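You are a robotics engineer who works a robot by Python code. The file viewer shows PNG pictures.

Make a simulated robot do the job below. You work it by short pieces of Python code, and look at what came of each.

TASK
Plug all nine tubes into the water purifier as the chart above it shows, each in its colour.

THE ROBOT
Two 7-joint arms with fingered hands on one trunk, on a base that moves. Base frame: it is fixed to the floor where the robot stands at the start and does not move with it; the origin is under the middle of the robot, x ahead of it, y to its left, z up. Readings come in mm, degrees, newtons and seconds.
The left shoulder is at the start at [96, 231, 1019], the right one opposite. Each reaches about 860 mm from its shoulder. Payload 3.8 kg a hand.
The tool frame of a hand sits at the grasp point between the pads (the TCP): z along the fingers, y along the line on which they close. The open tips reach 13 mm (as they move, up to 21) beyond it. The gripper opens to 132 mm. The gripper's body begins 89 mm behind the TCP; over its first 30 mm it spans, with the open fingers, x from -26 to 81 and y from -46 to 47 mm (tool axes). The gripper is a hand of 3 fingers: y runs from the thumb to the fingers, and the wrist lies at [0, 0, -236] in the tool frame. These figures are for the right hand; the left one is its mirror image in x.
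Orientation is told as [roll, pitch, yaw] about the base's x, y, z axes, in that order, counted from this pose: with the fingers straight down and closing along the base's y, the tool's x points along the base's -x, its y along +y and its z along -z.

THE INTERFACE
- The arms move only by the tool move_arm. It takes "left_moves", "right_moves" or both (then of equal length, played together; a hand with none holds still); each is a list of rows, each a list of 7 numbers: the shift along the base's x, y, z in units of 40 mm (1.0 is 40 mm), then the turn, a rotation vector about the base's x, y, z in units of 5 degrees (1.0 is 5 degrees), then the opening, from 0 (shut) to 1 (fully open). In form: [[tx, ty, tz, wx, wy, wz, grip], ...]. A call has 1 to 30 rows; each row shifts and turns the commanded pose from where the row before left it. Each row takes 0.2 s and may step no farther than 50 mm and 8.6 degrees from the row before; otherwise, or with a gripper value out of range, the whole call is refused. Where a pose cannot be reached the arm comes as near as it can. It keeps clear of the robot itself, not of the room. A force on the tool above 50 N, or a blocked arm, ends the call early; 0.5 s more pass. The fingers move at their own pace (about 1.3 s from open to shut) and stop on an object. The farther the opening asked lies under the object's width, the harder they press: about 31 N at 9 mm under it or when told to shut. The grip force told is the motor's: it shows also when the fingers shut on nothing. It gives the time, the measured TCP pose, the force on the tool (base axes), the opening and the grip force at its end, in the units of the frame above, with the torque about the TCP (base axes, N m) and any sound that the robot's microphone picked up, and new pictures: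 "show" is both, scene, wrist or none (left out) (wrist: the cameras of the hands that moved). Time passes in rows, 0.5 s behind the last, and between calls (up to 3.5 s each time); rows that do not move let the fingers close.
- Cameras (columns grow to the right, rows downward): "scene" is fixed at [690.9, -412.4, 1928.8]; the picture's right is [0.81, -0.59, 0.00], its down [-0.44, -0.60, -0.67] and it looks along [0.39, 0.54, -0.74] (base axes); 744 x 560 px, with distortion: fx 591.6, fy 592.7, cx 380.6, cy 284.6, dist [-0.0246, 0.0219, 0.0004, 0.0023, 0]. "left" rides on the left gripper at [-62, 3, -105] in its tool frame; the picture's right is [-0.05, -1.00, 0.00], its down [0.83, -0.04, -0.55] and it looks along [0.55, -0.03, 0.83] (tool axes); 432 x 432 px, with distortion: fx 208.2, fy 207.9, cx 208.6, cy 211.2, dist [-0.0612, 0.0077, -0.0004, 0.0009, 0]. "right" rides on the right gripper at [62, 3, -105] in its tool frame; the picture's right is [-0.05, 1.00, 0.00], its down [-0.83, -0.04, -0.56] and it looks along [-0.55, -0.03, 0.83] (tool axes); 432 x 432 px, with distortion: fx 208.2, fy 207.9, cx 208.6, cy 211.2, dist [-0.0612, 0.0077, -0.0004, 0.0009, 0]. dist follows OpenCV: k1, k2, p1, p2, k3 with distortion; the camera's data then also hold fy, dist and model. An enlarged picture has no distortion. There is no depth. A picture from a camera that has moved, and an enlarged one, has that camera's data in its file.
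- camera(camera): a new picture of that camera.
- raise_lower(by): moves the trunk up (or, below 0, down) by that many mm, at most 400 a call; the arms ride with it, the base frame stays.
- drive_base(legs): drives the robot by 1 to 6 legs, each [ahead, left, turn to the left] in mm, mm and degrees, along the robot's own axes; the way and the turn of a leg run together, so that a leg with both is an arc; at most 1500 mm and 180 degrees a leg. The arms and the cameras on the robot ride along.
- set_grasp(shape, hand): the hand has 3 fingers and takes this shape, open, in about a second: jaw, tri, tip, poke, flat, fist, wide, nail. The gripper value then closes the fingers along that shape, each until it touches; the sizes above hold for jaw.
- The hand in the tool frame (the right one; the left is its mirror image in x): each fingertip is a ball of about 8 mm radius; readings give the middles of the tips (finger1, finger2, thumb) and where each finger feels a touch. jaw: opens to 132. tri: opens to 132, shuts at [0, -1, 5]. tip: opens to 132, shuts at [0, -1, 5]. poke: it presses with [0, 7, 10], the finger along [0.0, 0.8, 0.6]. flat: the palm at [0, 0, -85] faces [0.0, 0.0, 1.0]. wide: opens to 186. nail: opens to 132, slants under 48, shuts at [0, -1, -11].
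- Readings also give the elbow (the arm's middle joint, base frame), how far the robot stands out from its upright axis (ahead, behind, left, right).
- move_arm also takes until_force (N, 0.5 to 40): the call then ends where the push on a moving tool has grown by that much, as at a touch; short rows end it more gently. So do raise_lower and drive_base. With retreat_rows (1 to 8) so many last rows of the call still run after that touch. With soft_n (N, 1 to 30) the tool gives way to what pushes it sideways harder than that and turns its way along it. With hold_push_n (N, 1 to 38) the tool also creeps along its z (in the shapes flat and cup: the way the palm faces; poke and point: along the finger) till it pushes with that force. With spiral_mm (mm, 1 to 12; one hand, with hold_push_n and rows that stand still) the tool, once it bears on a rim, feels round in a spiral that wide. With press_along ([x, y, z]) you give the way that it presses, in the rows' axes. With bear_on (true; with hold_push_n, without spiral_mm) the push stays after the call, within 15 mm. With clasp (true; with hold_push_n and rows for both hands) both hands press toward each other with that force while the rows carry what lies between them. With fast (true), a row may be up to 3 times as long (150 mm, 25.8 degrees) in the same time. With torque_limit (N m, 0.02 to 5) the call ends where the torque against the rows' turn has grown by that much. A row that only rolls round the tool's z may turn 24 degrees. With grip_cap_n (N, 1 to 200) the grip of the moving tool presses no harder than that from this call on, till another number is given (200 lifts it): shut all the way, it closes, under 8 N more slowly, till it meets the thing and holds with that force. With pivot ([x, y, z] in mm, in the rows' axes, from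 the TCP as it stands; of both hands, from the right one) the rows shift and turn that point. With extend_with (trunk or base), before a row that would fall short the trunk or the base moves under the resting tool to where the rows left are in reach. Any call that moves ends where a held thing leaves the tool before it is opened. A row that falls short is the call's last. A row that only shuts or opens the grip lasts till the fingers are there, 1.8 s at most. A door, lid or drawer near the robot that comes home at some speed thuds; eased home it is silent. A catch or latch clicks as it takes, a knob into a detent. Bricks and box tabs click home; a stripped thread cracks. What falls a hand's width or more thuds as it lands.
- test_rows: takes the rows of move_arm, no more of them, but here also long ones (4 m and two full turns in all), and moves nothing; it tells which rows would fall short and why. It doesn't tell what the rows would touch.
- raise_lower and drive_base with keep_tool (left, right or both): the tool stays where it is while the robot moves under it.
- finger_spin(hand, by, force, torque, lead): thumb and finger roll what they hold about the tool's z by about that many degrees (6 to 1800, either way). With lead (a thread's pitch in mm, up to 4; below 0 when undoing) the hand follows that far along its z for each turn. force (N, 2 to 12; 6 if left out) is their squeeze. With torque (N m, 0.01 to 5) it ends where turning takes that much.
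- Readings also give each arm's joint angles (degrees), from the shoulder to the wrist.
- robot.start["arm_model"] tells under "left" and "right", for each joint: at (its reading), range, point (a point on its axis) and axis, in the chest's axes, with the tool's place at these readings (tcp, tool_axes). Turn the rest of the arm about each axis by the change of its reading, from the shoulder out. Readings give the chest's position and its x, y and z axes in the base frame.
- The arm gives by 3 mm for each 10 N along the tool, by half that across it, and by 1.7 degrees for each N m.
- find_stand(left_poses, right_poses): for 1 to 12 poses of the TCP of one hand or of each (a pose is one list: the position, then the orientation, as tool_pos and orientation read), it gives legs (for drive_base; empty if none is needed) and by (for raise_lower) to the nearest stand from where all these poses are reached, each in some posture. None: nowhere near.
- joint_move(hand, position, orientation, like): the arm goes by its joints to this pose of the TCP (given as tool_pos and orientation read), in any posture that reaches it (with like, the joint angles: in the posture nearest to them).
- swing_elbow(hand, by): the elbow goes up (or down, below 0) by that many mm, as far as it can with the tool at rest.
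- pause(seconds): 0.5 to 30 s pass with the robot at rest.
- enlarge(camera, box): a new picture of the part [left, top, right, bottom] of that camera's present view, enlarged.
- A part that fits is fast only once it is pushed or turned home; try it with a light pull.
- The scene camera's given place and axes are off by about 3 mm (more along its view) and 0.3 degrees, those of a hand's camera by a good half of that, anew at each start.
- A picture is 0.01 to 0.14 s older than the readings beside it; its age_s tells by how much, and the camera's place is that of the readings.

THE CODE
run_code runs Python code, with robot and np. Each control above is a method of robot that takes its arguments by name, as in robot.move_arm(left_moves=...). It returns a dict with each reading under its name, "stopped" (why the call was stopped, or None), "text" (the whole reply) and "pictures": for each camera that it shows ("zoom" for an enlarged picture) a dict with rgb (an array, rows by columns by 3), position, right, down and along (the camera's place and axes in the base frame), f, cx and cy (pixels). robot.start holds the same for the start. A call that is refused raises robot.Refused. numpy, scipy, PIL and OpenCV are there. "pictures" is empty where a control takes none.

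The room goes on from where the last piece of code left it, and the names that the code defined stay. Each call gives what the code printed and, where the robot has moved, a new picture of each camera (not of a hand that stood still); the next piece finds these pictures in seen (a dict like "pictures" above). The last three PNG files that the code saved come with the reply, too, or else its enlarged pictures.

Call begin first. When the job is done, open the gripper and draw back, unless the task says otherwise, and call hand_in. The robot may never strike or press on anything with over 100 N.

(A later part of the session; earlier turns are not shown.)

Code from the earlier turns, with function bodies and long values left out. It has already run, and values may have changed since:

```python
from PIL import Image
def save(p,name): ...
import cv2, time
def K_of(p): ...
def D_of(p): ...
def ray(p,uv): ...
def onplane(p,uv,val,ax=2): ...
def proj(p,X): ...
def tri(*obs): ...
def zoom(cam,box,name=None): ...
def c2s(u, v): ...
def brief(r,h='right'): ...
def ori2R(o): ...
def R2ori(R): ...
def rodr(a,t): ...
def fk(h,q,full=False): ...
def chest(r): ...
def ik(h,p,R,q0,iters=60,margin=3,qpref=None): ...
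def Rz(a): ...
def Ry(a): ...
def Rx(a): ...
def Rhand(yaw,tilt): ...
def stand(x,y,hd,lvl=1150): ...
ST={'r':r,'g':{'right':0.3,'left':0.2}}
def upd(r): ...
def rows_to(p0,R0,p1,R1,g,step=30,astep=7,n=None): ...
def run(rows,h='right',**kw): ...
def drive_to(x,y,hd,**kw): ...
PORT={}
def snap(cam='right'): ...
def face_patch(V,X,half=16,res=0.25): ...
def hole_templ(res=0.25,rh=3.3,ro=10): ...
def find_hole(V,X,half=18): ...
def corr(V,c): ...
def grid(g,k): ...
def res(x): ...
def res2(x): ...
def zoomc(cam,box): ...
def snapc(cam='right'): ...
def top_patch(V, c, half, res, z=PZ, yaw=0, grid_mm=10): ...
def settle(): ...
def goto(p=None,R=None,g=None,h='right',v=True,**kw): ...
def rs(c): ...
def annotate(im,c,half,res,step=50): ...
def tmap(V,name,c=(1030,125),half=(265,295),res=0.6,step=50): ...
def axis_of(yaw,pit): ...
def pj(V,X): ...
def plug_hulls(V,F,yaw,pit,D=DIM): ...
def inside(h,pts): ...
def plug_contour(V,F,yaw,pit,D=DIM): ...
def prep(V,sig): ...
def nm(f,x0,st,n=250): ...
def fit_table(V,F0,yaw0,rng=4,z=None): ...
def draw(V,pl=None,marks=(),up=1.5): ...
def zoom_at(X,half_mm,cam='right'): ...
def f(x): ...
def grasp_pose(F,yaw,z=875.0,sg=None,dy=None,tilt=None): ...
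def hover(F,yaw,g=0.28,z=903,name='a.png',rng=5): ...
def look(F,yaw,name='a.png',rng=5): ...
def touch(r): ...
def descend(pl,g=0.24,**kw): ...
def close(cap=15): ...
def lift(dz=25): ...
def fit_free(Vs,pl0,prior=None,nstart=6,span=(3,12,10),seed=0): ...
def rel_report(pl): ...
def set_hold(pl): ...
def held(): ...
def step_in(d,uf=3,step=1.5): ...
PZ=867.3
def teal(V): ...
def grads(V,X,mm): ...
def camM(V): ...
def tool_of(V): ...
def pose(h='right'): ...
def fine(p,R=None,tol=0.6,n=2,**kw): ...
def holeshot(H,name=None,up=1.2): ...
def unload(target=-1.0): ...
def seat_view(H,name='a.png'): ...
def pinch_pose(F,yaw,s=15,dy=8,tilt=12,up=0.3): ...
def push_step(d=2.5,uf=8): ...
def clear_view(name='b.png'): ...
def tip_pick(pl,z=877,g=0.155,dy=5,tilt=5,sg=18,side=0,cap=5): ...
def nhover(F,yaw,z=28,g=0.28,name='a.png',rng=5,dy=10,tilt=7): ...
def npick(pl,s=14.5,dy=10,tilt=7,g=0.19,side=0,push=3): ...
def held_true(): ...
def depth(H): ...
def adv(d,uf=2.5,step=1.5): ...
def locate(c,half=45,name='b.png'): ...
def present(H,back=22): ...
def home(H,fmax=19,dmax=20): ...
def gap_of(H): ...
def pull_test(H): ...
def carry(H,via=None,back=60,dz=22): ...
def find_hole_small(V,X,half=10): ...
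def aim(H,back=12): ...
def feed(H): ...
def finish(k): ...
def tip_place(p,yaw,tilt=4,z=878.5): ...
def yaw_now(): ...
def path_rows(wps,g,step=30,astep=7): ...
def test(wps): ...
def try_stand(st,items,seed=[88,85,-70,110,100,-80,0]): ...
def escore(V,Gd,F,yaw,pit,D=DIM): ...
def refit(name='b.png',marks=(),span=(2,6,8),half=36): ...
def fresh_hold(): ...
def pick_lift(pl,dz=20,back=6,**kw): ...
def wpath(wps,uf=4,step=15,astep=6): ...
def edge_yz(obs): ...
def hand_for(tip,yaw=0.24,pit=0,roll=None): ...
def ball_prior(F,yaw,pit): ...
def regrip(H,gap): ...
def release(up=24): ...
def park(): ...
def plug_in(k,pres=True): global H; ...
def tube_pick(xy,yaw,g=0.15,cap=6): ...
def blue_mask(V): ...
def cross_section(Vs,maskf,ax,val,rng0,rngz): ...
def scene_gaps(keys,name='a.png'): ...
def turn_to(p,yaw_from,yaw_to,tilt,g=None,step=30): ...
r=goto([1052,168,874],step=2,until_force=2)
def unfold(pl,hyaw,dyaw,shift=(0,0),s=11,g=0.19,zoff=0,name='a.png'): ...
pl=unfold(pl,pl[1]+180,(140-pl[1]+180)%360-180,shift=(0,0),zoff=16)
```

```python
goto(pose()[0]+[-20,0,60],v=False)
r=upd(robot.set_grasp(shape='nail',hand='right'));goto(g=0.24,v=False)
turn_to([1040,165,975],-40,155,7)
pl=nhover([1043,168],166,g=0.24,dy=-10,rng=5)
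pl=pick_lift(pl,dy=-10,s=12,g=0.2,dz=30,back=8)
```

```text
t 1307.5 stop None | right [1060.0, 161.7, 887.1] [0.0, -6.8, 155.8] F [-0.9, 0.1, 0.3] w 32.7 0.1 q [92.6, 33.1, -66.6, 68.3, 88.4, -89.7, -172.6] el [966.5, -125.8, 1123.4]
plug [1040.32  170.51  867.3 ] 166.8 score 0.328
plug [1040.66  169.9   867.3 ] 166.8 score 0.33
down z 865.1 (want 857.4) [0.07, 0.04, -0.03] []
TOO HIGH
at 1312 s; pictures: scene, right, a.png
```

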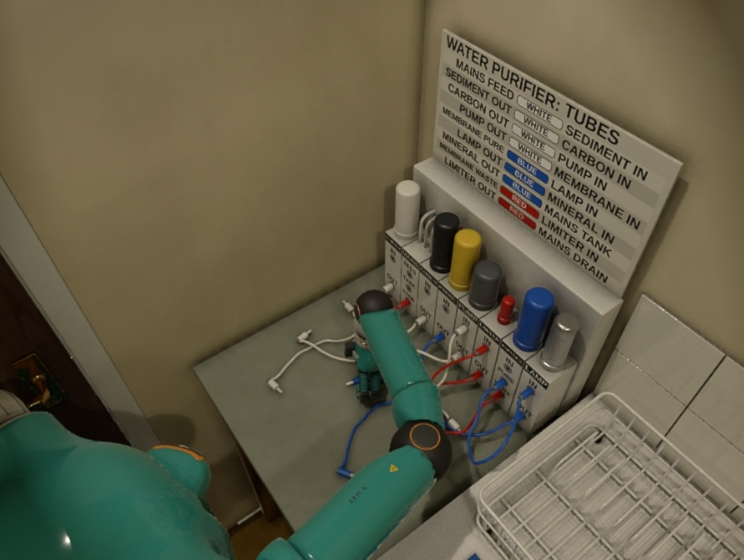

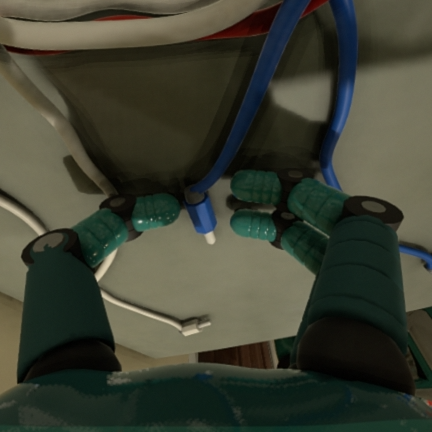

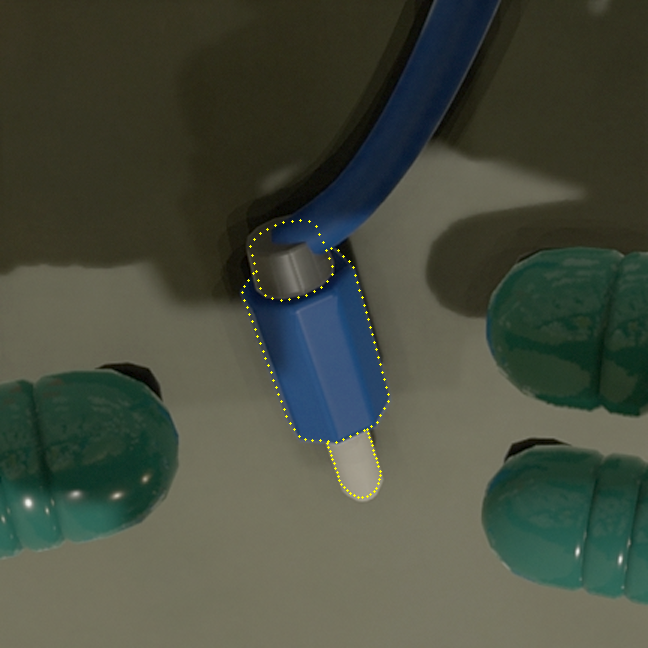

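```python
def nclose(g=0.2,push=3):
    r=run([[0,0,-2/40,0,0,0,g]]*6,until_force=2.5);print(r['stopped']);r=settle();brief(r);print(pose()[0],touch(r))
    if pose()[0][2]>861.5:print('TOO HIGH');return False
    r=run([[0,0,0,0,0,0,0]]*6,grip_cap_n=5,hold_push_n=push);r=run([[0,0,0,0,0,0,0]]*3,grip_cap_n=22);r=settle();print('w',r['right_gripper_width'],r['right_gripper_force'],r['right_fingertips'],touch(r));return True
if nclose():
    goto(pose()[0]+[4,-3,30],Rhand(148,7),step=6,v=False);pl=fresh_hold()
```

```text
stopped in row 5 (right hand): the force on the tool changed by as much as was asked; the commanded pose now lies on the row's line, as far along as the tool got
t 1314.5 stop None | right [1057.7, 159.3, 858.6] [-0.1, -6.8, 154.9] F [-0.7, 0.2, 1.4] w 26.1 0.0 q [93.8, 33.6, -74.7, 67.7, 92.4, -82.9, -172.4] el [970.4, -130.5, 1125.9]
[1059.2   161.07  859.98] ['right_touch: [[15.5, 16.0, -3.5], -, -]']
w 2.1 22.4 [[12.1, 2.7, -10.9], [-11.9, 9.9, -11.9], [0.0, -12.9, -11.8]] ['right_touch: [[15.6, 4.8, -4.2], [-10.7, 4.4, -9.3], [-4.9, -6.1, -6.6]]']
held [1042.95  173.51  897.62] yaw 144.6 pitch 0.3 score 0.306 rel yaw -3.6 moved [-6.24  6.12  0.4 ]
   rear s 39.7 left 3.4 up 0.0  r 3.4
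   front s 16.0 left 11.5 up 2.4  r 11.8
   thumb s 26.8 left -11.5 up 2.4  r 11.7
at 1321 s; pictures: scene, right, b.png
```

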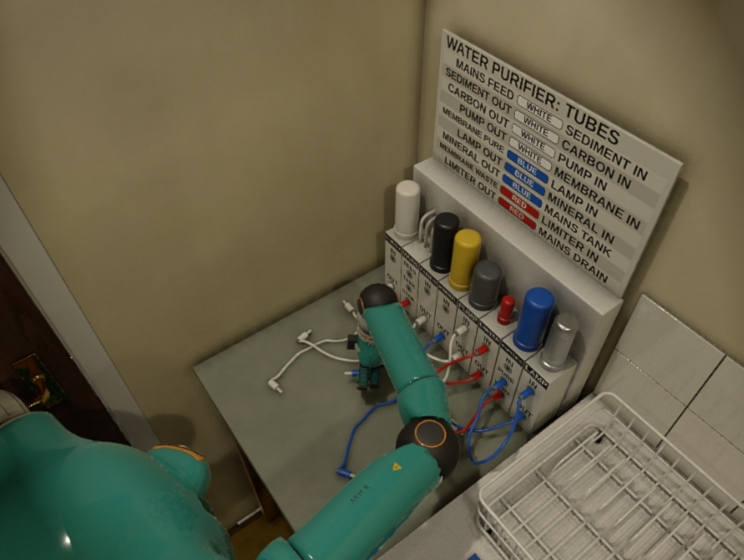

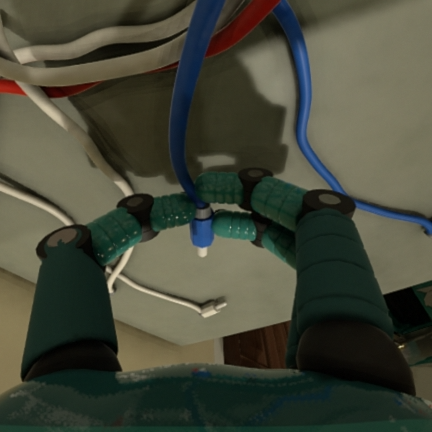

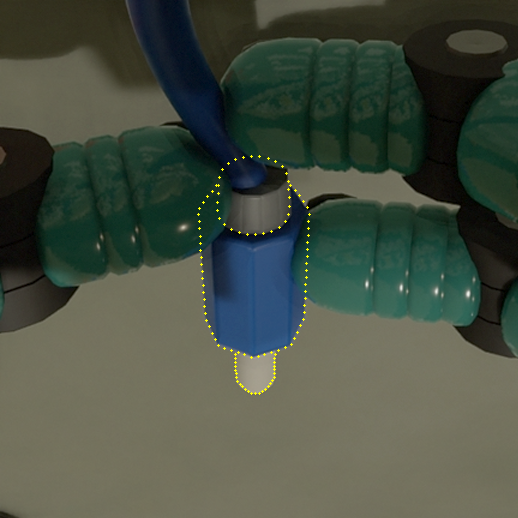

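```python
print(ST)
print(pose())
```

```text
{'r': {'stopped': None, 'text': 't: 1320.9\nleft_tool_pos: [482.6, 289.6, 312.6]\nleft_orientation: [17.4, 2.2, -74.2]\nleft_force: [1.1, 0.2, 0.1]\nleft_mean force: [0.36, 0.53, -0.1]\nleft_ft_torque: [-0.02, 0.01, -0.05]\nleft_gripper_width: 27.1\nleft_gripper_force: 0.0\nleft_shape: jaw\nleft_fingertips: [[-12.0, 21.7, 4.4], [11.6, 20.4, 4.7], [0.1, -22.5, 3.2]]\nleft_joint angles: [-3.8, 1.5, 1.1, 29.9, -12.7, 6.5, 7.2]\nleft_elbow: [395.2, 238.3, 832.4]\nright_tool_pos: [1063.3, 155.5, 886.8]\nright_orientation: [-0.1, -7.1, 148.4]\nright_force: [-0.1, 0.2, 0.2]\nright_mean force: [0.16, -0.1, -0.43]\nright_ft_torque: [0.01, 0.06, 0.02]\nright_gripper_width: 1.6\nright_gripper_force: 10.1\nright_shape: nail\nright_fingertips: [[12.1, 2.7, -10.9], [-12.1, 9.4, -10.5], [0.0, -12.9, -11.8]]\nright_touch: [-, [-11.5, 6.0, -9.5], [-3.0, -8.1, -7.2]]\nright_joint angles: [95.2, 35.7, -72.8, 69.6, 93.4, -84.7, -165.5]\nright_elbow: [975.8, -132.8, 1140.7]\ntrunk travel left (down, up): [-450.0, 31.0]\nrobot x, y, heading: [525.7, 19.4, 19.8]\nstands out: [623.0, 280.0, 308.0, 364.0]\nchest position: [532.9, 22.7, 1155.2]\nchest axes: [[0.9087, 0.3264, -0.2603], [-0.3381, 0.9411, 0.0], [0.245, 0.088, 0.9655]]', 't': 1320.9, 'left_tool_pos': [482.6, 289.6, 312.6], 'left_orientation': [17.4, 2.2, -74.2], 'left_force': [1.1, 0.2, 0.1], 'left_mean force': [0.36, 0.53, -0.1], 'left_ft_torque': [-0.02, 0.01, -0.05], 'left_gripper_width': 27.1, 'left_gripper_force': 0.0, 'left_shape': 'jaw', 'left_fingertips': [[-12.0, 21.7, 4.4], [11.6, 20.4, 4.7], [0.1, -22.5, 3.2]], 'left_joint angles': [-3.8, 1.5, 1.1, 29.9, -12.7, 6.5, 7.2], 'left_elbow': [395.2, 238.3, 832.4], 'right_tool_pos': [1063.3, 155.5, 886.8], 'right_orientation': [-0.1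, -7.1, 148.4], 'right_force': [-0.1, 0.2, 0.2], 'right_mean force': [0.16, -0.1, -0.43], 'right_ft_torque': [0.01, 0.06, 0.02], 'right_gripper_width': 1.6, 'right_gripper_force': 10.1, 'right_shape': 'nail', 'right_fingertips': [[12.1, 2.7, -10.9], [-12.1, 9.4, -10.5], [0.0, -12.9, -11.8]], 'right_touch': [None, [-11.5, 6.0, -9.5], [-3.0, -8.1, -7.2]], 'right_joint angles': [95.2, 35.7, -72.8, 69.6, 93.4, -84.7, -165.5], 'right_elbow': [975.8, -132.8, 1140.7], 'trunk travel left (down, up)': [-450.0, 31.0], 'robot x, y, heading': [525.7, 19.4, 19.8], 'stands out': [623.0, 280.0, 308.0, 364.0], 'chest position': [532.9, 22.7, 1155.2], 'chest axes': [[0.9087, 0.3264, -0.2603], [-0.3381, 0.9411, 0.0], [0.245, 0.088, 0.9655]], 'pictures': {}, '_p': (array([1063.43,  157.16,  888.14]), array([[ 0.84, -0.53, -0.1 ],
       [-0.52, -0.85,  0.07],
       [-0.12, -0.  , -0.99]]))}, 'g': {'right': 0, 'left': 0.2}, 'pl': (array([1040.66,  169.9 ,  867.3 ]), np.float64(166.79634779559035), 0), 'Z': {'position': array([1121.75,  114.67,  984.22]), 'right': array([-0.57, -0.82,  0.  ]), 'down': array([-0.62,  0.43,  0.66]), 'along': array([-0.54,  0.37, -0.75]), 'f': 720.3, 'cx': 234.3, 'cy': 168.6, 'age_s': 0.044, 'rgb': array([[[28, 25, 12],
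        [27, 25, 12],
        [28, 25, 14],
        ...,
        [22, 21, 11],
        [25, 24, 14],
        [25, 22, 12]],

       [[26, 24, 12],
        [27, 25, 13],
        [27, 26, 14],
        ...,
        [24, 22, 12],
        [23, 21, 12],
        [24, 21, 12]],

       [[26, 25, 13],
        [27, 26, 14],
        [26, 25, 13],
        ...,
        [25, 23, 13],
        [24, 22, 12],
        [24, 22, 12]],

       ...,

       [[18, 17, 11],
        [17, 17, 10],
        [18, 16, 10],
        ...,
        [81, 80, 61],
        [80, 79, 60],
        [80, 77, 60]],

       [[11, 10,  5],
        [12, 10,  4],
        [15, 13,  8],
        ...,
        [81, 79, 61],
        [79, 77, 59],
        [81, 79, 61]],

       [[16, 13,  9],
        [12, 10,  6],
        [10,  8,  3],
        ...,
        [79, 78, 59],
        [80, 79, 60],
        [80, 79, 60]]], shape=(432, 432, 3), dtype=uint8)}, 'hold': (array([-26.99,  -3.12,  -6.24]), array([-0.99, -0.06,  0.12])), 'snap': True}
(array([1063.43,  157.16,  888.14]), array([[ 0.84, -0.53, -0.1 ],
       [-0.52, -0.85,  0.07],
       [-0.12, -0.  , -0.99]]))
at 1321 s; pictures: none, as the robot has not moved
```

```python
r=robot.camera(camera='scene');Image.fromarray(r['pictures']['scene']['rgb']).save('a.png')
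r=robot.camera(camera='right');Image.fromarray(r['pictures']['right']['rgb']).save('b.png')
```

```text
at 1321 s; pictures: a.png, b.png
```

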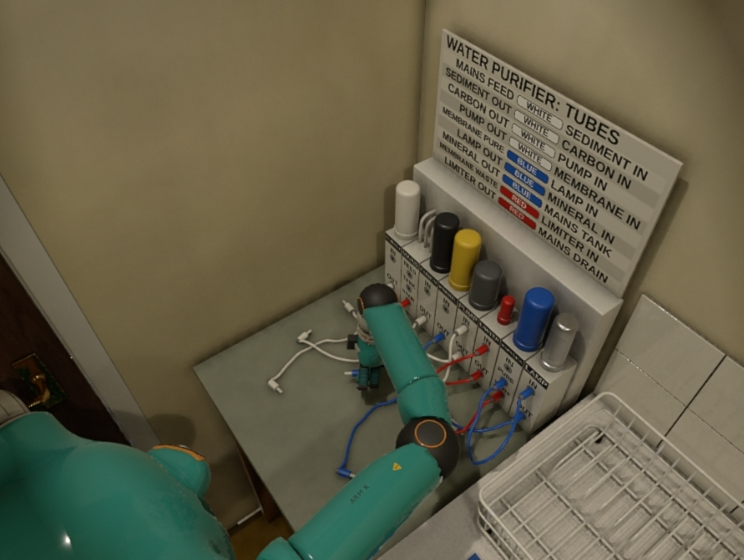

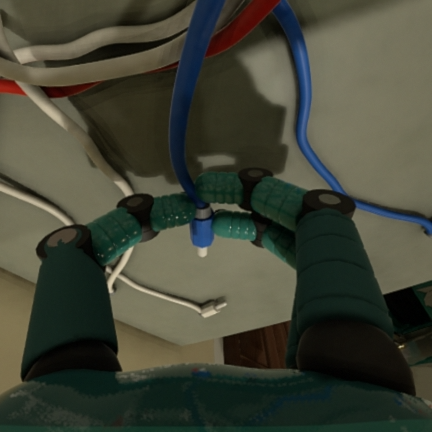

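```python
g=held();print(g)
p,R=pose()
s=wpath([([1066,152,880],135,7)],uf=3,step=6)
g=held();print(g)
dz=g[0][2]-PZ
r=run([[0,0,-2/40,0,0,0,0]]*int(dz/2+1),until_force=2.0);r=settle();brief(r);print(touch(r),held())
```

```text
(array([1042.95,  173.51,  897.62]), np.float64(144.57836376157255), np.float64(0.2522867101715243))
t 1322.4 stop None | right [1065.5, 150.8, 878.3] [0.1, -7.2, 135.4] F [-0.7, 0.0, -0.6] w 1.6 9.9 q [93.8, 37.2, -72.5, 71.4, 92.3, -83.1, -152.6] el [974.9, -147.1, 1134.9]
[-0.31, 0.09, -0.26]
(array([1050.24,  171.98,  889.4 ]), np.float64(131.66222910465072), np.float64(0.4078754297550745))
t 1325.9 stop None | right [1066.1, 153.0, 860.0] [0.1, -7.2, 135.4] F [-0.3, 0.0, 0.5] w 0.4 14.9 q [92.2, 36.0, -72.9, 70.3, 90.9, -81.6, -153.1] el [972.4, -141.5, 1124.1]
['right_touch: [[15.7, 4.6, -3.0], [-11.2, 4.7, -9.2], [-3.5, -7.9, -6.8]]'] (array([1050.73,  172.8 ,  869.74]), np.float64(131.74864016791548), np.float64(0.3747216594569242))
at 1326 s; pictures: scene, right
```

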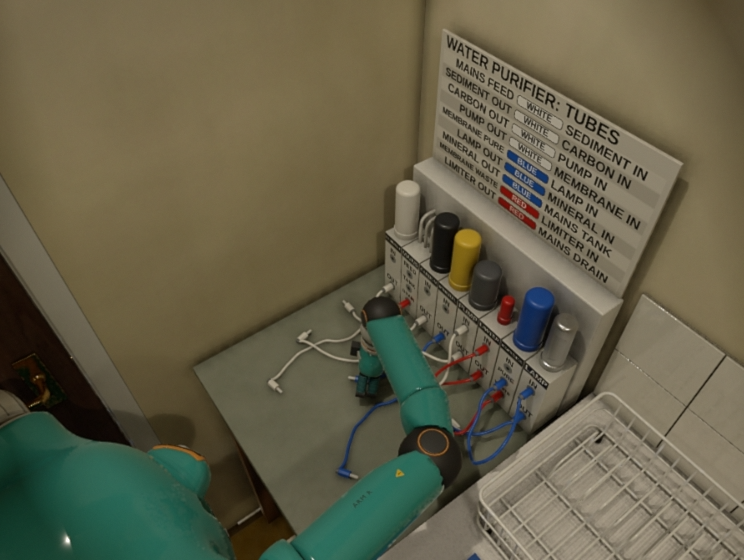

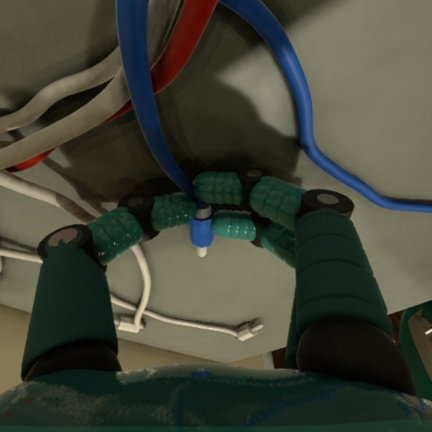

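```python
g=held()
run([[0,0,0,0,0,0,0.2]]*3);settle();goto(pose()[0]+[0,0,25],step=6,v=False)
pl=look(g[0],g[1],'a.png',rng=6)
```

```text
plug [1057.66  177.11  867.3 ] 124.6 score 0.092
at 1330 s; pictures: scene, right, a.png
```

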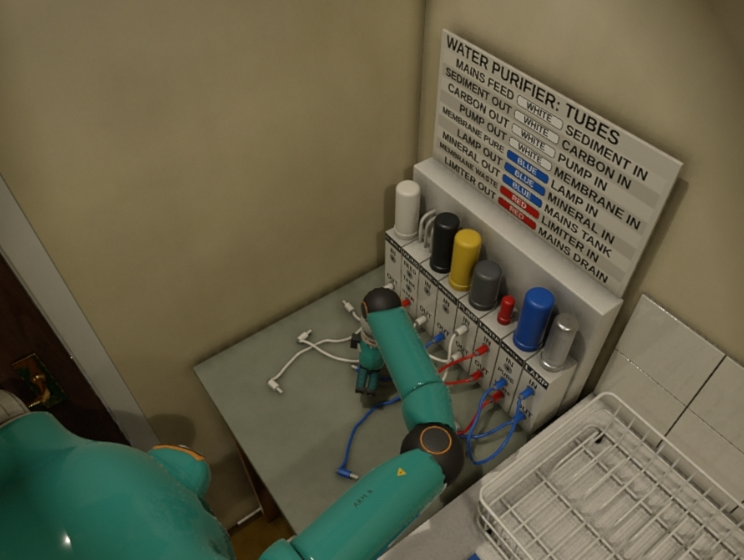

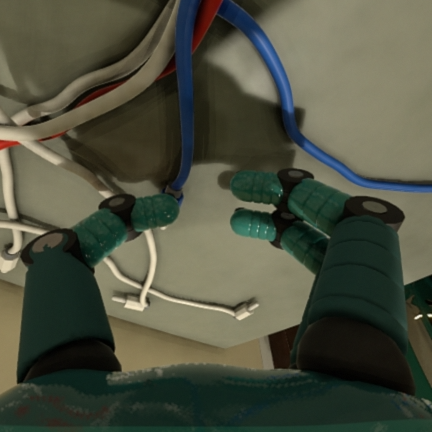

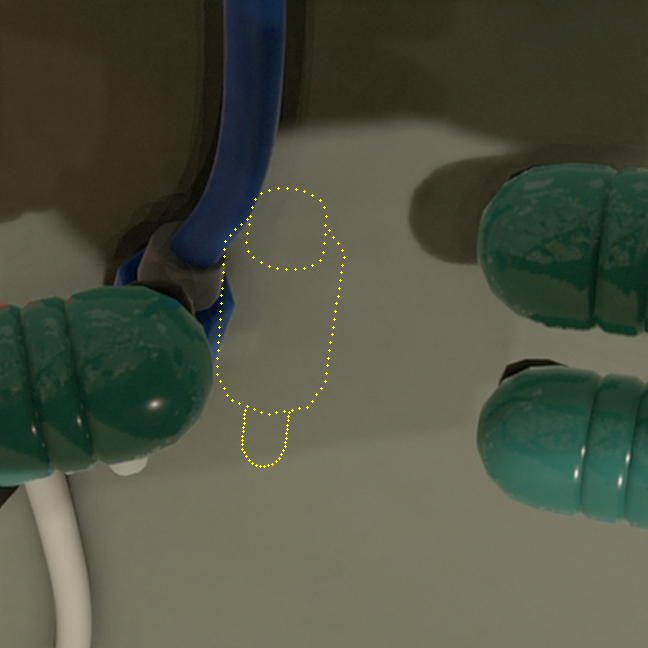

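```python
goto(pose()[0]+[12,16,6],g=0.28,step=6,v=False)
pl=look([1068,190],124,'a.png',rng=7)
```

```text
plug [1067.56  192.52  867.3 ] 113.0 score 0.309
at 1332 s; pictures: scene, right, a.png
```

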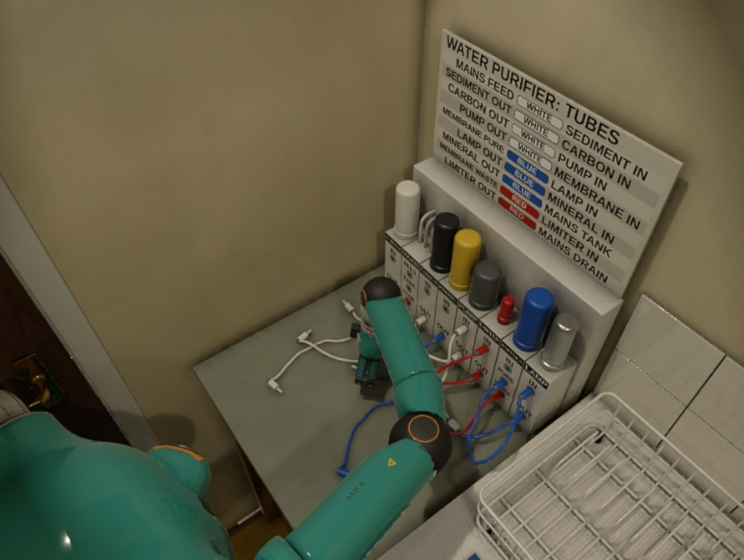

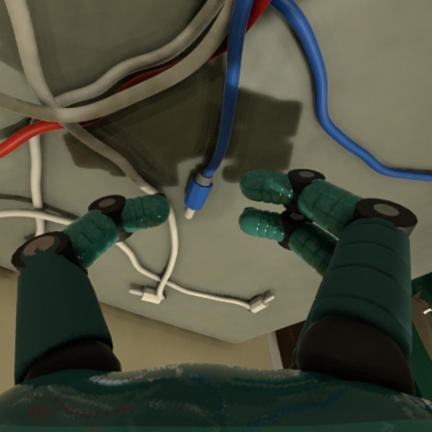

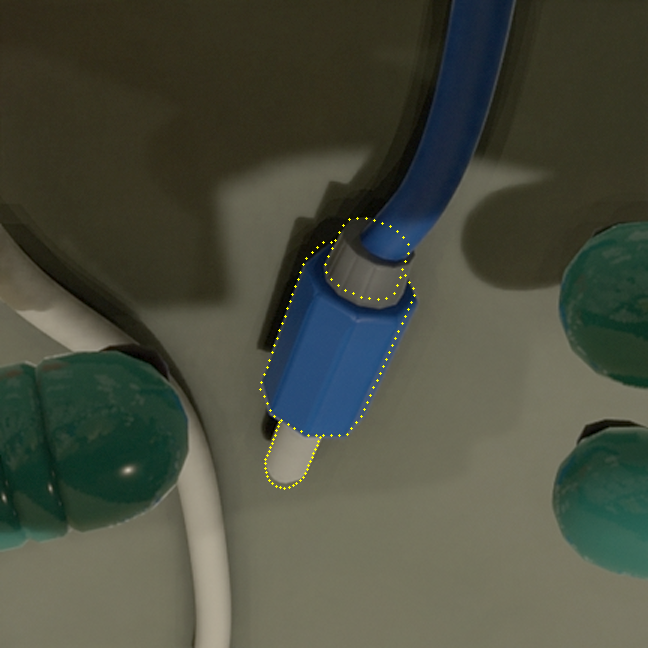

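```python
pl=nhover(pl[0],pl[1],dy=9,rng=3,name='a.png')
g=pick_lift(pl,dy=9,s=14,g=0.17)
```

```text
t 1333.0 stop None | right [1074.4, 174.2, 881.9] [0.0, -6.7, 121.7] F [0.9, 0.8, 0.6] w 35.1 0.1 q [94.7, 33.3, -71.4, 66.4, 90.1, -83.1, -139.9] el [971.7, -123.0, 1133.2]
plug [1068.71  193.6   867.3 ] 113.5 score 0.307
plug [1069.53  192.99  867.3 ] 112.9 score 0.311
down z 860.7 (want 857.4) [0.05, -0.4, 1.48] ['right_touch: [[16.9, 13.4, -2.7], -, -]']
w 5.9 21.9 [[12.6, 7.0, -10.0], [-12.1, 10.9, -11.8], [0.7, -15.0, -11.5]] ['right_touch: [[12.5, 2.3, -8.7], [-12.8, 6.1, -7.1], [1.1, -9.1, -10.6]]']
held [1069.72  183.51  889.86] yaw 126.9 pitch 1.1 score 0.237 rel yaw 4.7 moved [ 0.71 -2.13  0.75]
   rear s 28.3 left 10.0 up -1.1  r 10.1
   front s 3.7 left 11.9 up 3.3  r 12.4
   thumb s 18.5 left -12.8 up 1.9  r 13.0
at 1343 s; pictures: scene, right, a.png, b.png
```

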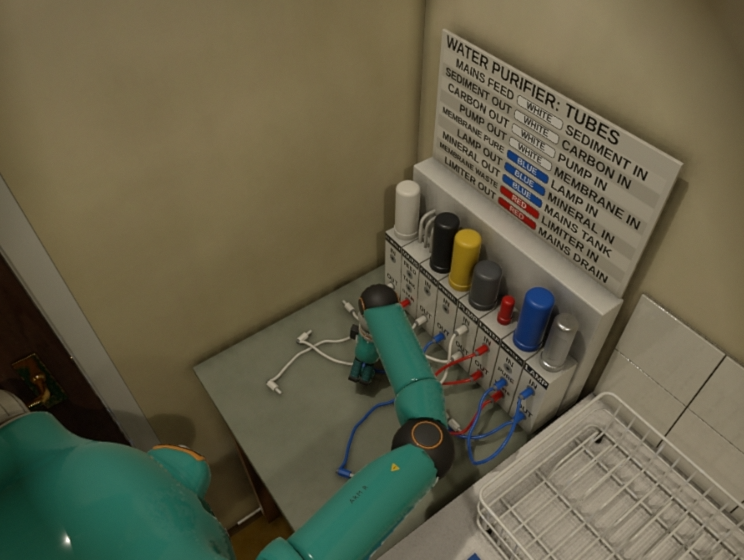

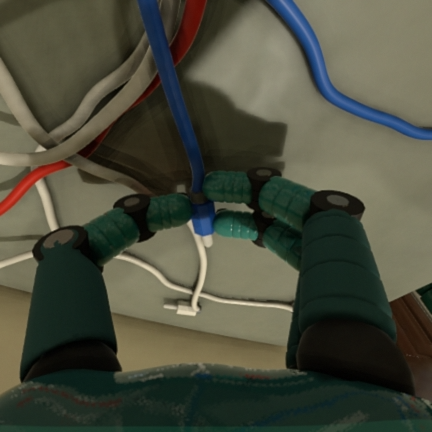

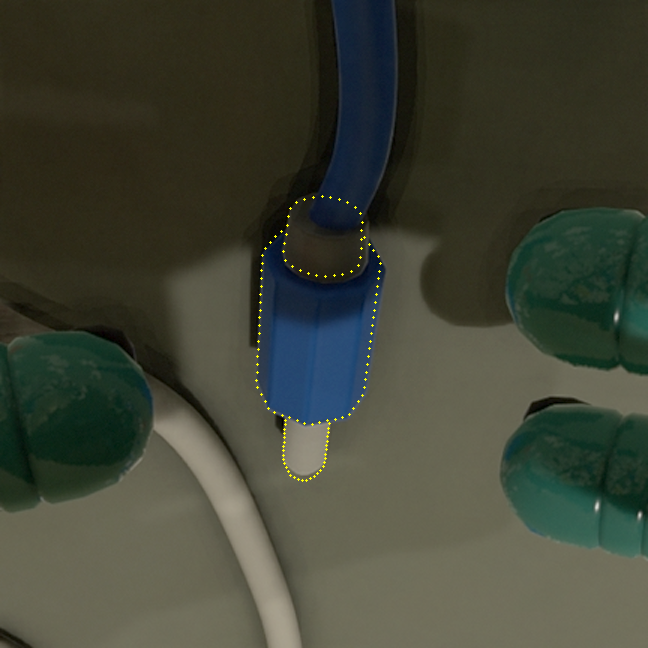

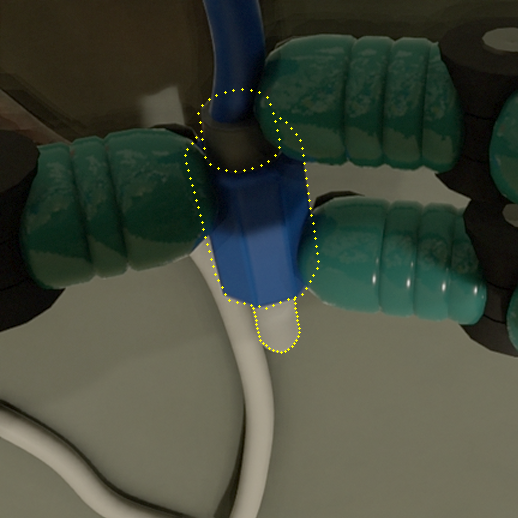

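```python
H=PORT['MIN_2'];p,R,x=hand_for(H-[45,0,0]);print(p,x)
p2,R2,x2=hand_for(H+[16,0,0]);print(p2)
test([([1085,150,940],Rhand(85,7)),([1130,135,985],Rhand(40,7)),(p,R),(p2,R2)])
s=wpath([([1085,150,940],85,7)],uf=3)
```

```text
[1177.22  136.63  981.94] [-4.48  6.06]
[1238.22  136.63  981.94]
right hand would fall short: row 8 (row 8: the arm is stretched; short by 27.0 mm and 0.0 degrees; the last pose is in reach with the trunk moved by -100.0 mm; with extend_with the robot looks for a place from which the rows are in reach)
right fingertips at the last pose, as now bent (base frame): [[1226.0, 145.0, 989.0], [1250.0, 147.0, 993.0], [1236.0, 122.0, 992.0]]
t 1346.7 stop None | right [1085.1, 148.9, 939.1] [0.2, -7.2, 85.0] F [-0.1, 0.9, 0.2] w 5.3 21.7 q [97.2, 41.0, -68.8, 75.9, 89.9, -85.2, -100.1] el [977.8, -162.6, 1163.8]
[0.41, 0.07, -0.1]
at 1347 s; pictures: scene, right
```

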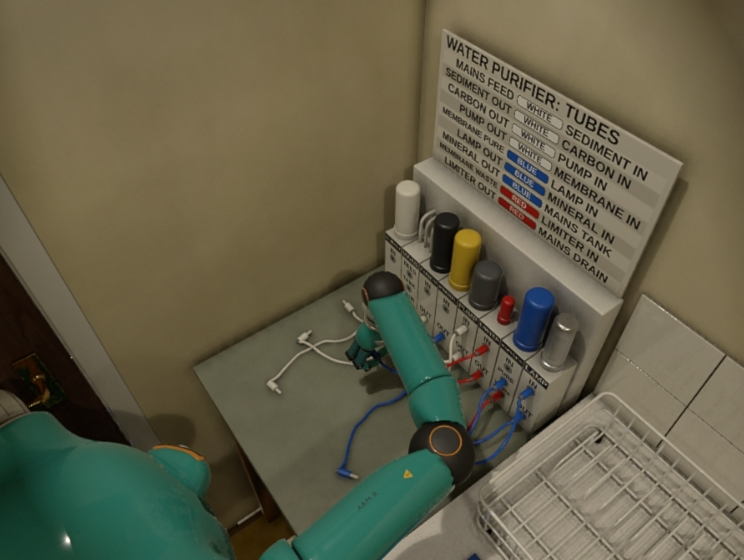

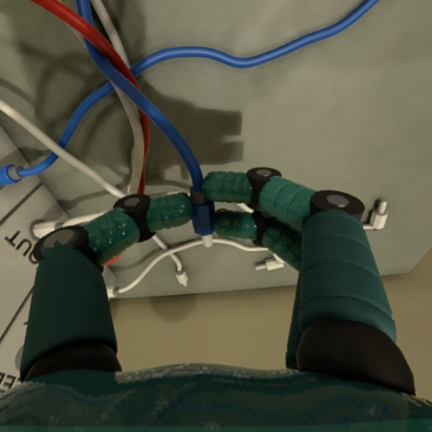

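```python
r=drive_to(540,45,45,keep_tool='right');r=settle();brief(r)
test([([1130,135,985],Rhand(40,7)),(p,R),(p2,R2)])
```

```text
None [540.1, 47.0, 45.5] [509.0, 280.0, 308.0, 591.0] [382.9, 269.1, 314.0]
t 1352.2 stop None | right [1085.3, 152.9, 939.3] [0.0, -7.0, 85.4] F [-0.6, 0.0, 0.3] w 5.3 22.7 q [78.8, 85.7, -61.9, 111.6, 94.2, -78.4, -84.9] el [1054.5, -170.7, 1194.4]
every row is in reach
right fingertips at the last pose, as now bent (base frame): [[1225.0, 144.0, 989.0], [1249.0, 146.0, 993.0], [1235.0, 121.0, 993.0]]
at 1352 s; pictures: scene, right, left
```

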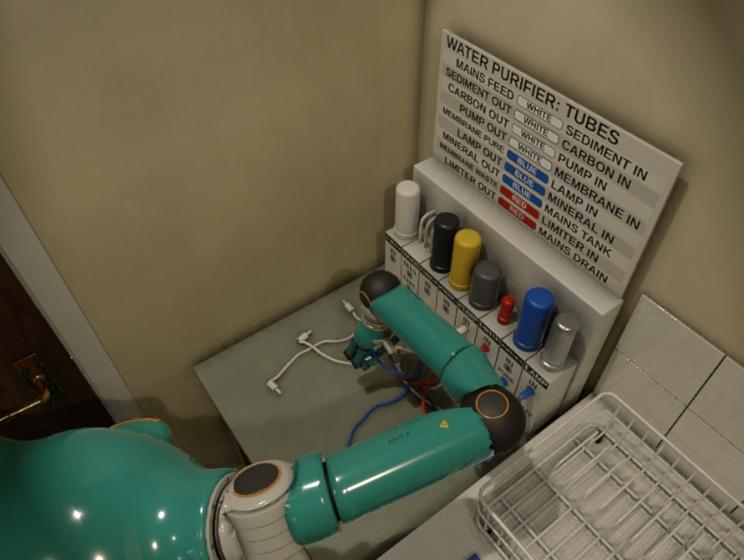

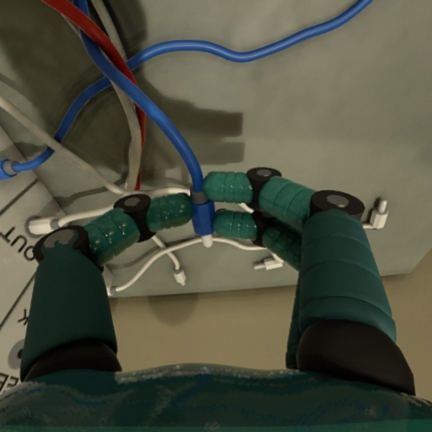

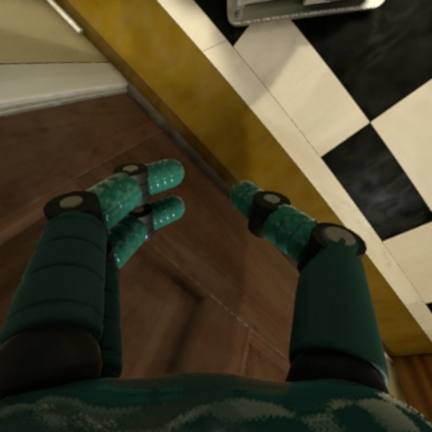

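```python
H=PORT['MIN_2'];p,R,x=hand_for(H-[45,0,-4])
s=wpath([([1130,135,985],40,7),(p,x[0],x[1])],uf=3)
g=refit('b.png',span=(1.5,4,5))
```

```text
t 1357.8 stop None | right [1176.2, 137.2, 984.4] [-0.1, -6.2, -4.4] F [-0.6, 0.1, -0.1] w 4.8 22.1 q [85.6, 81.7, -62.2, 93.5, 90.7, -91.7, -8.0] el [1060.4, -145.7, 1202.6]
[-0.01, -0.09, -0.67]
held [1193.11  135.    995.71] yaw 0.4 pitch 0.8 score 0.189 rel yaw 4.9 moved [-0.22  0.18  0.2 ]
   rear s 28.1 left 9.9 up -0.8  r 10.0
   front s 3.4 left 11.7 up 3.2  r 12.2
   thumb s 18.3 left -13.0 up 1.8  r 13.1
at 1358 s; pictures: scene, right, b.png
```

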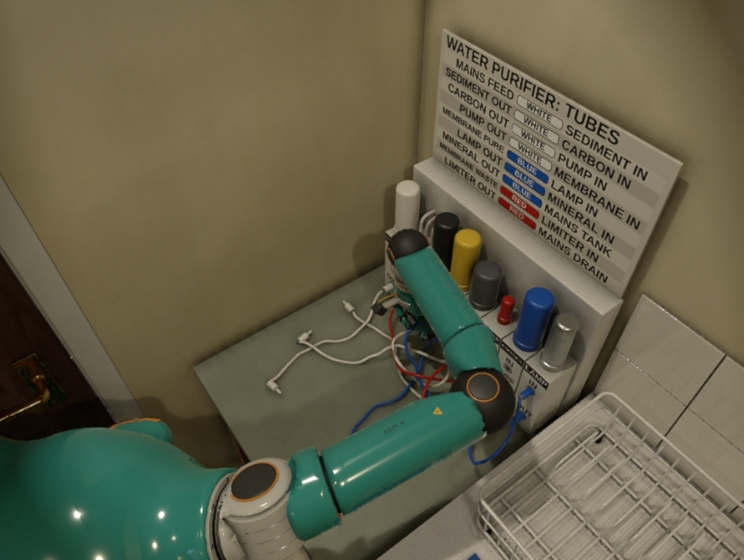

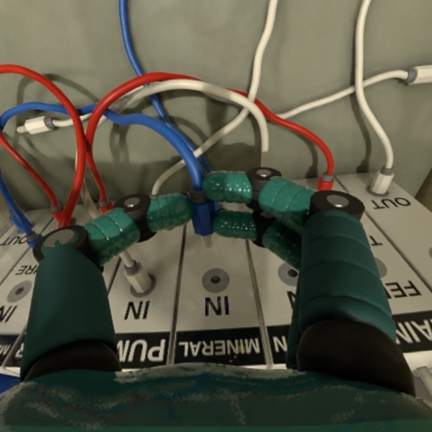

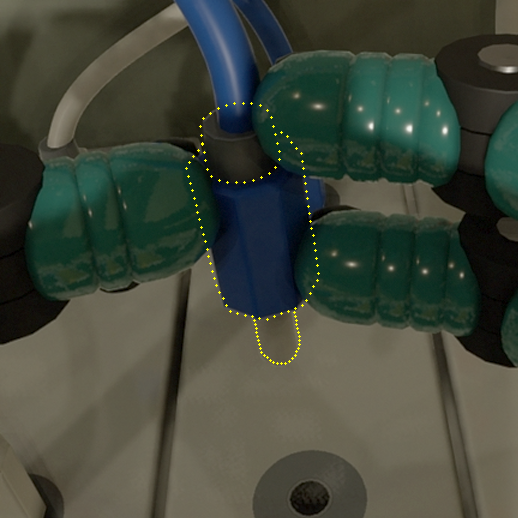

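```python
plug_in('MIN_2')
```

```text
t 1359.2 stop None | right [1198.8, 136.4, 980.1] [-0.2, -5.3, -4.4] F [0.5, -0.1, -1.0] w 3.4 15.8 q [85.5, 80.0, -62.3, 87.1, 90.6, -91.7, -12.9] el [1062.8, -137.5, 1197.6]
held [1215.06  135.7   989.64] yaw -0.2 pitch 1.9 score 0.215 rel yaw 4.2 moved [ 0.23 -0.25 -0.42]
   rear s 28.2 left 10.1 up -0.7  r 10.1
   front s 3.9 left 12.6 up 2.2  r 12.8
   thumb s 18.3 left -12.9 up 2.8  r 13.3
hand [1210.8   136.59  982.3 ] yaw,tilt [-3.95  3.41] hole seen off [0. 0. 0.] 0.78 rest [-0.34 -0.07  0.01]
 free [8 0 0] depth -3.8 F [0.04, 0.07, -0.68] Tz -0.03 w 3.4 []
 free [6 0 0] depth 1.9 F [-1.37, 0.83, 0.11] Tz 0.08 w 3.4 []
 free [3 0 0] depth 4.2 F [-3.29, 0.52, -0.14] Tz 0.03 w 3.3 []
 free [3 0 0] depth 7.1 F [-3.01, 1.43, -0.09] Tz 0.06 w 3.3 []
 free [2.5 0.  0. ] depth 8.8 F [-6.13, 1.05, -0.5] Tz 0.05 w 3.3 []
 free [2.5 0.  0. ] depth 10.7 F [-8.38, 0.21, 1.2] Tz 0.01 w 3.3 []
 free [2.5 0.  0. ] depth 11.1 F [-11.45, -1.31, 0.27] Tz 0.03 w 3.3 []
 free [2.5 0.  0. ] depth 11.2 F [-15.51, -1.05, 0.03] Tz 0.24 w 3.3 []
unloaded [-1.27, 0.8, -0.33]
gap 4.6 (score 0.21, ring 0.75)
regrip w 4.3 [0.04, -0.83, 0.53]
 free [2.5 0.  0. ] depth 11.2 F [-3.25, -1.15, -0.15] Tz -0.05 w 4.1 []
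 free [2.5 0.  0. ] depth 11.4 F [-7.85, -1.83, -0.52] Tz -0.07 w 4.1 []
 free [2.5 0.  0. ] depth 13.6 F [-9.57, -1.49, 0.0] Tz -0.1 w 4.1 ['heard: snap']
 free [2 0 0] depth 14.6 F [-11.49, -1.76, 0.05] Tz -0.08 w 4.1 []
unloaded [-0.65, -0.26, 0.41]
 stop [-3  0  0] depth 13.3 F [1.63, -0.08, 0.16] Tz -0.04 w 4.0 []
gap 2.0 (score 0.21, ring 0.75)
DONE ['MIN_0', 'SED_0', 'MAINS_0', 'PUMP_0', 'CARB_0', 'LIM_0', 'PUMP_2', 'LAMP_0', 'MEMB_0', 'MEMB_1', 'LIM_2', 'LAMP_2', 'MIN_2']
at 1404 s; pictures: scene, right, a.png, b.png
```

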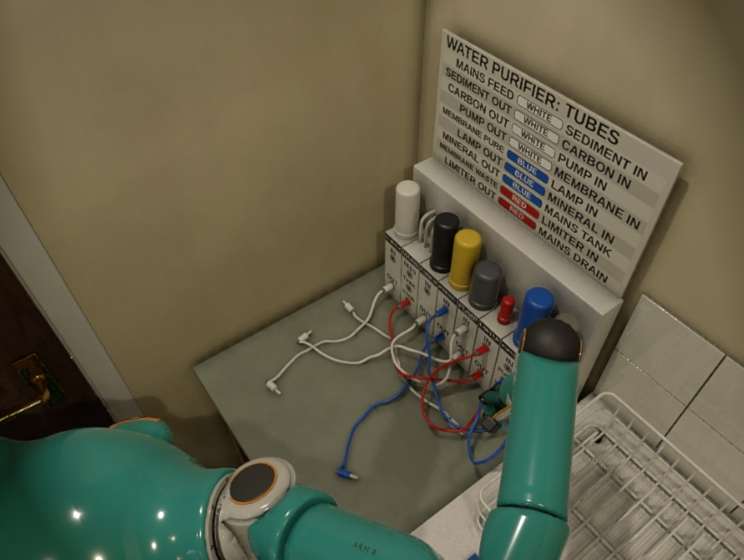

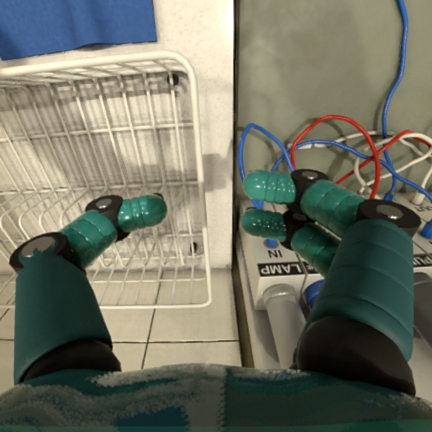

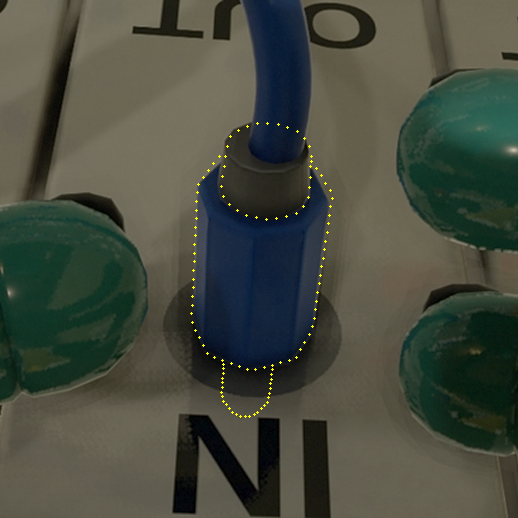

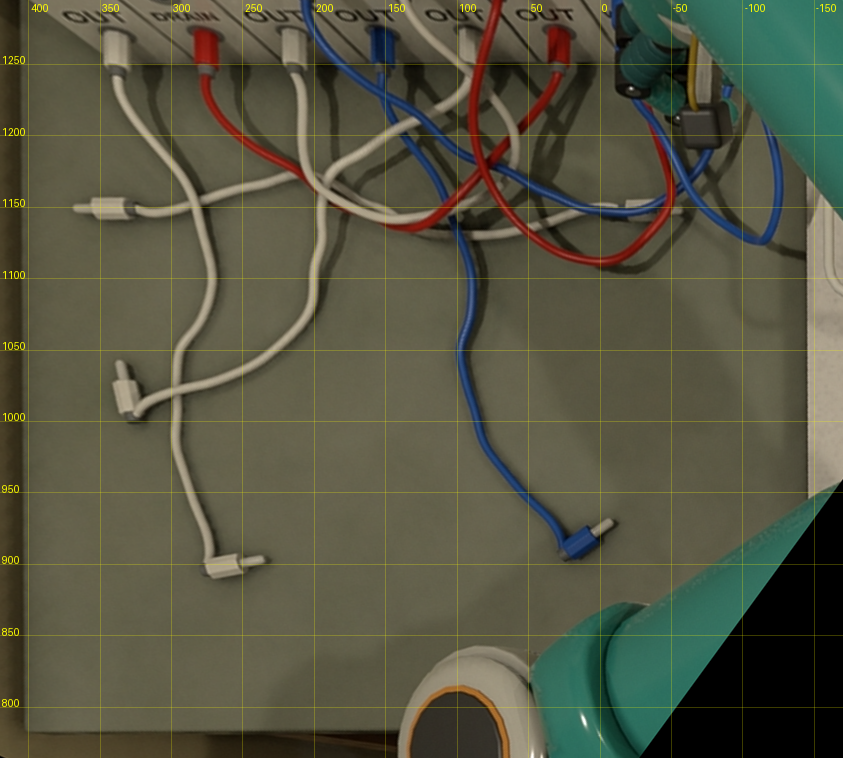

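```python
r=robot.enlarge(camera='scene',box=[370,290,500,440]);im=r['pictures']['zoom']['rgb'];print(im.shape)
im=(255*(im/255.)**0.75).astype(np.uint8);Image.fromarray(cv2.resize(im,None,fx=1.6,fy=1.6,interpolation=cv2.INTER_CUBIC)).save('a.png')
locate([1015,325],45,'b.png')
```

```text
(564, 744, 3)
at 1404 s; pictures: a.png, b.png
```

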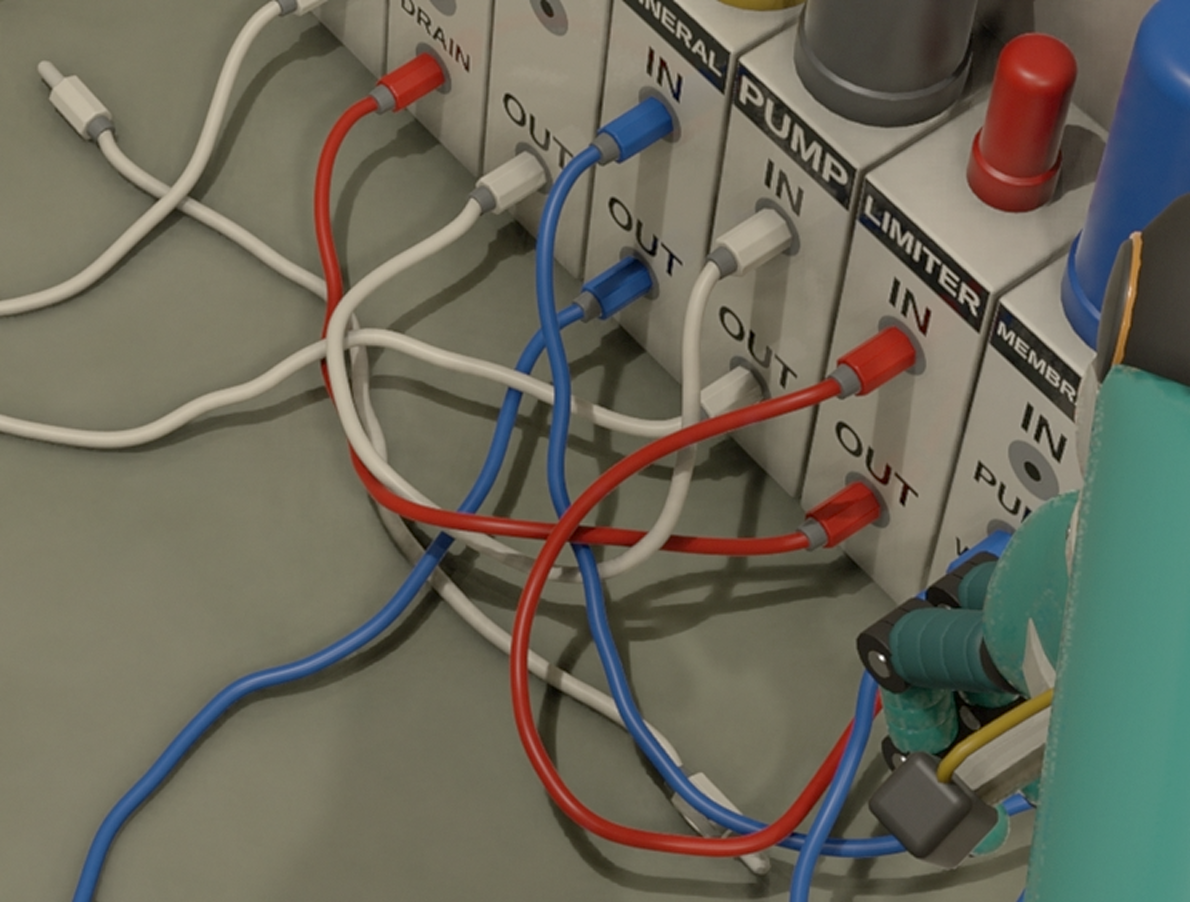

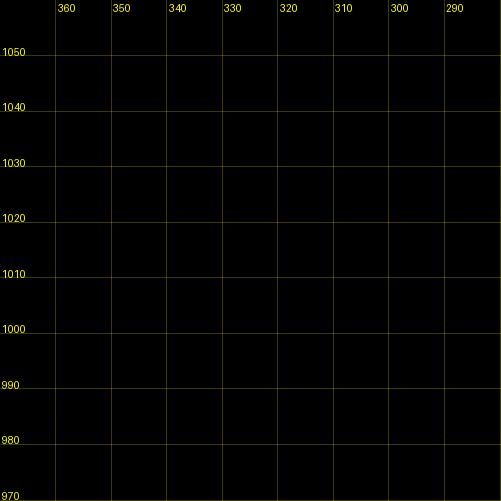

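```python
goto([1080,60,1080],Rhand(10,3),step=40,v=False)
upd(robot.set_grasp(shape='tip',hand='right'));ST['g']['right']=1
goto(g=0.25,v=False);r=settle();print(r['right_shape'],r['right_gripper_width'],r['right_fingertips'])
goto([1030,270,990],Rhand(22,5),step=30)
goto([1015,315,925],Rhand(22,5),step=12,until_force=3)
pl=look([1031,336],18,'a.png',rng=7)
```

```text
tip 32.0 [[12.2, 23.2, 4.8], [-11.8, 24.3, 4.6], [0.6, -24.8, 4.6]]
t 1413.9 stop None | right [1027.7, 269.0, 991.1] [0.1, -5.3, 22.1] F [0.0, -0.2, -0.2] w 32.3 0.1 q [95.0, 62.4, -64.1, 101.7, 90.6, -94.9, -6.4] el [1063.3, -30.5, 1193.5]
t 1418.1 stop None | right [1013.6, 313.8, 922.3] [-0.1, -4.7, 22.1] F [0.5, 0.3, 0.6] w 32.3 0.2 q [91.3, 52.6, -67.8, 94.6, 83.8, -90.2, -5.4] el [1050.8, 13.6, 1155.6]
plug [1028.46  332.57  867.3 ] 13.2 score 0.421
at 1418 s; pictures: scene, right, a.png
```

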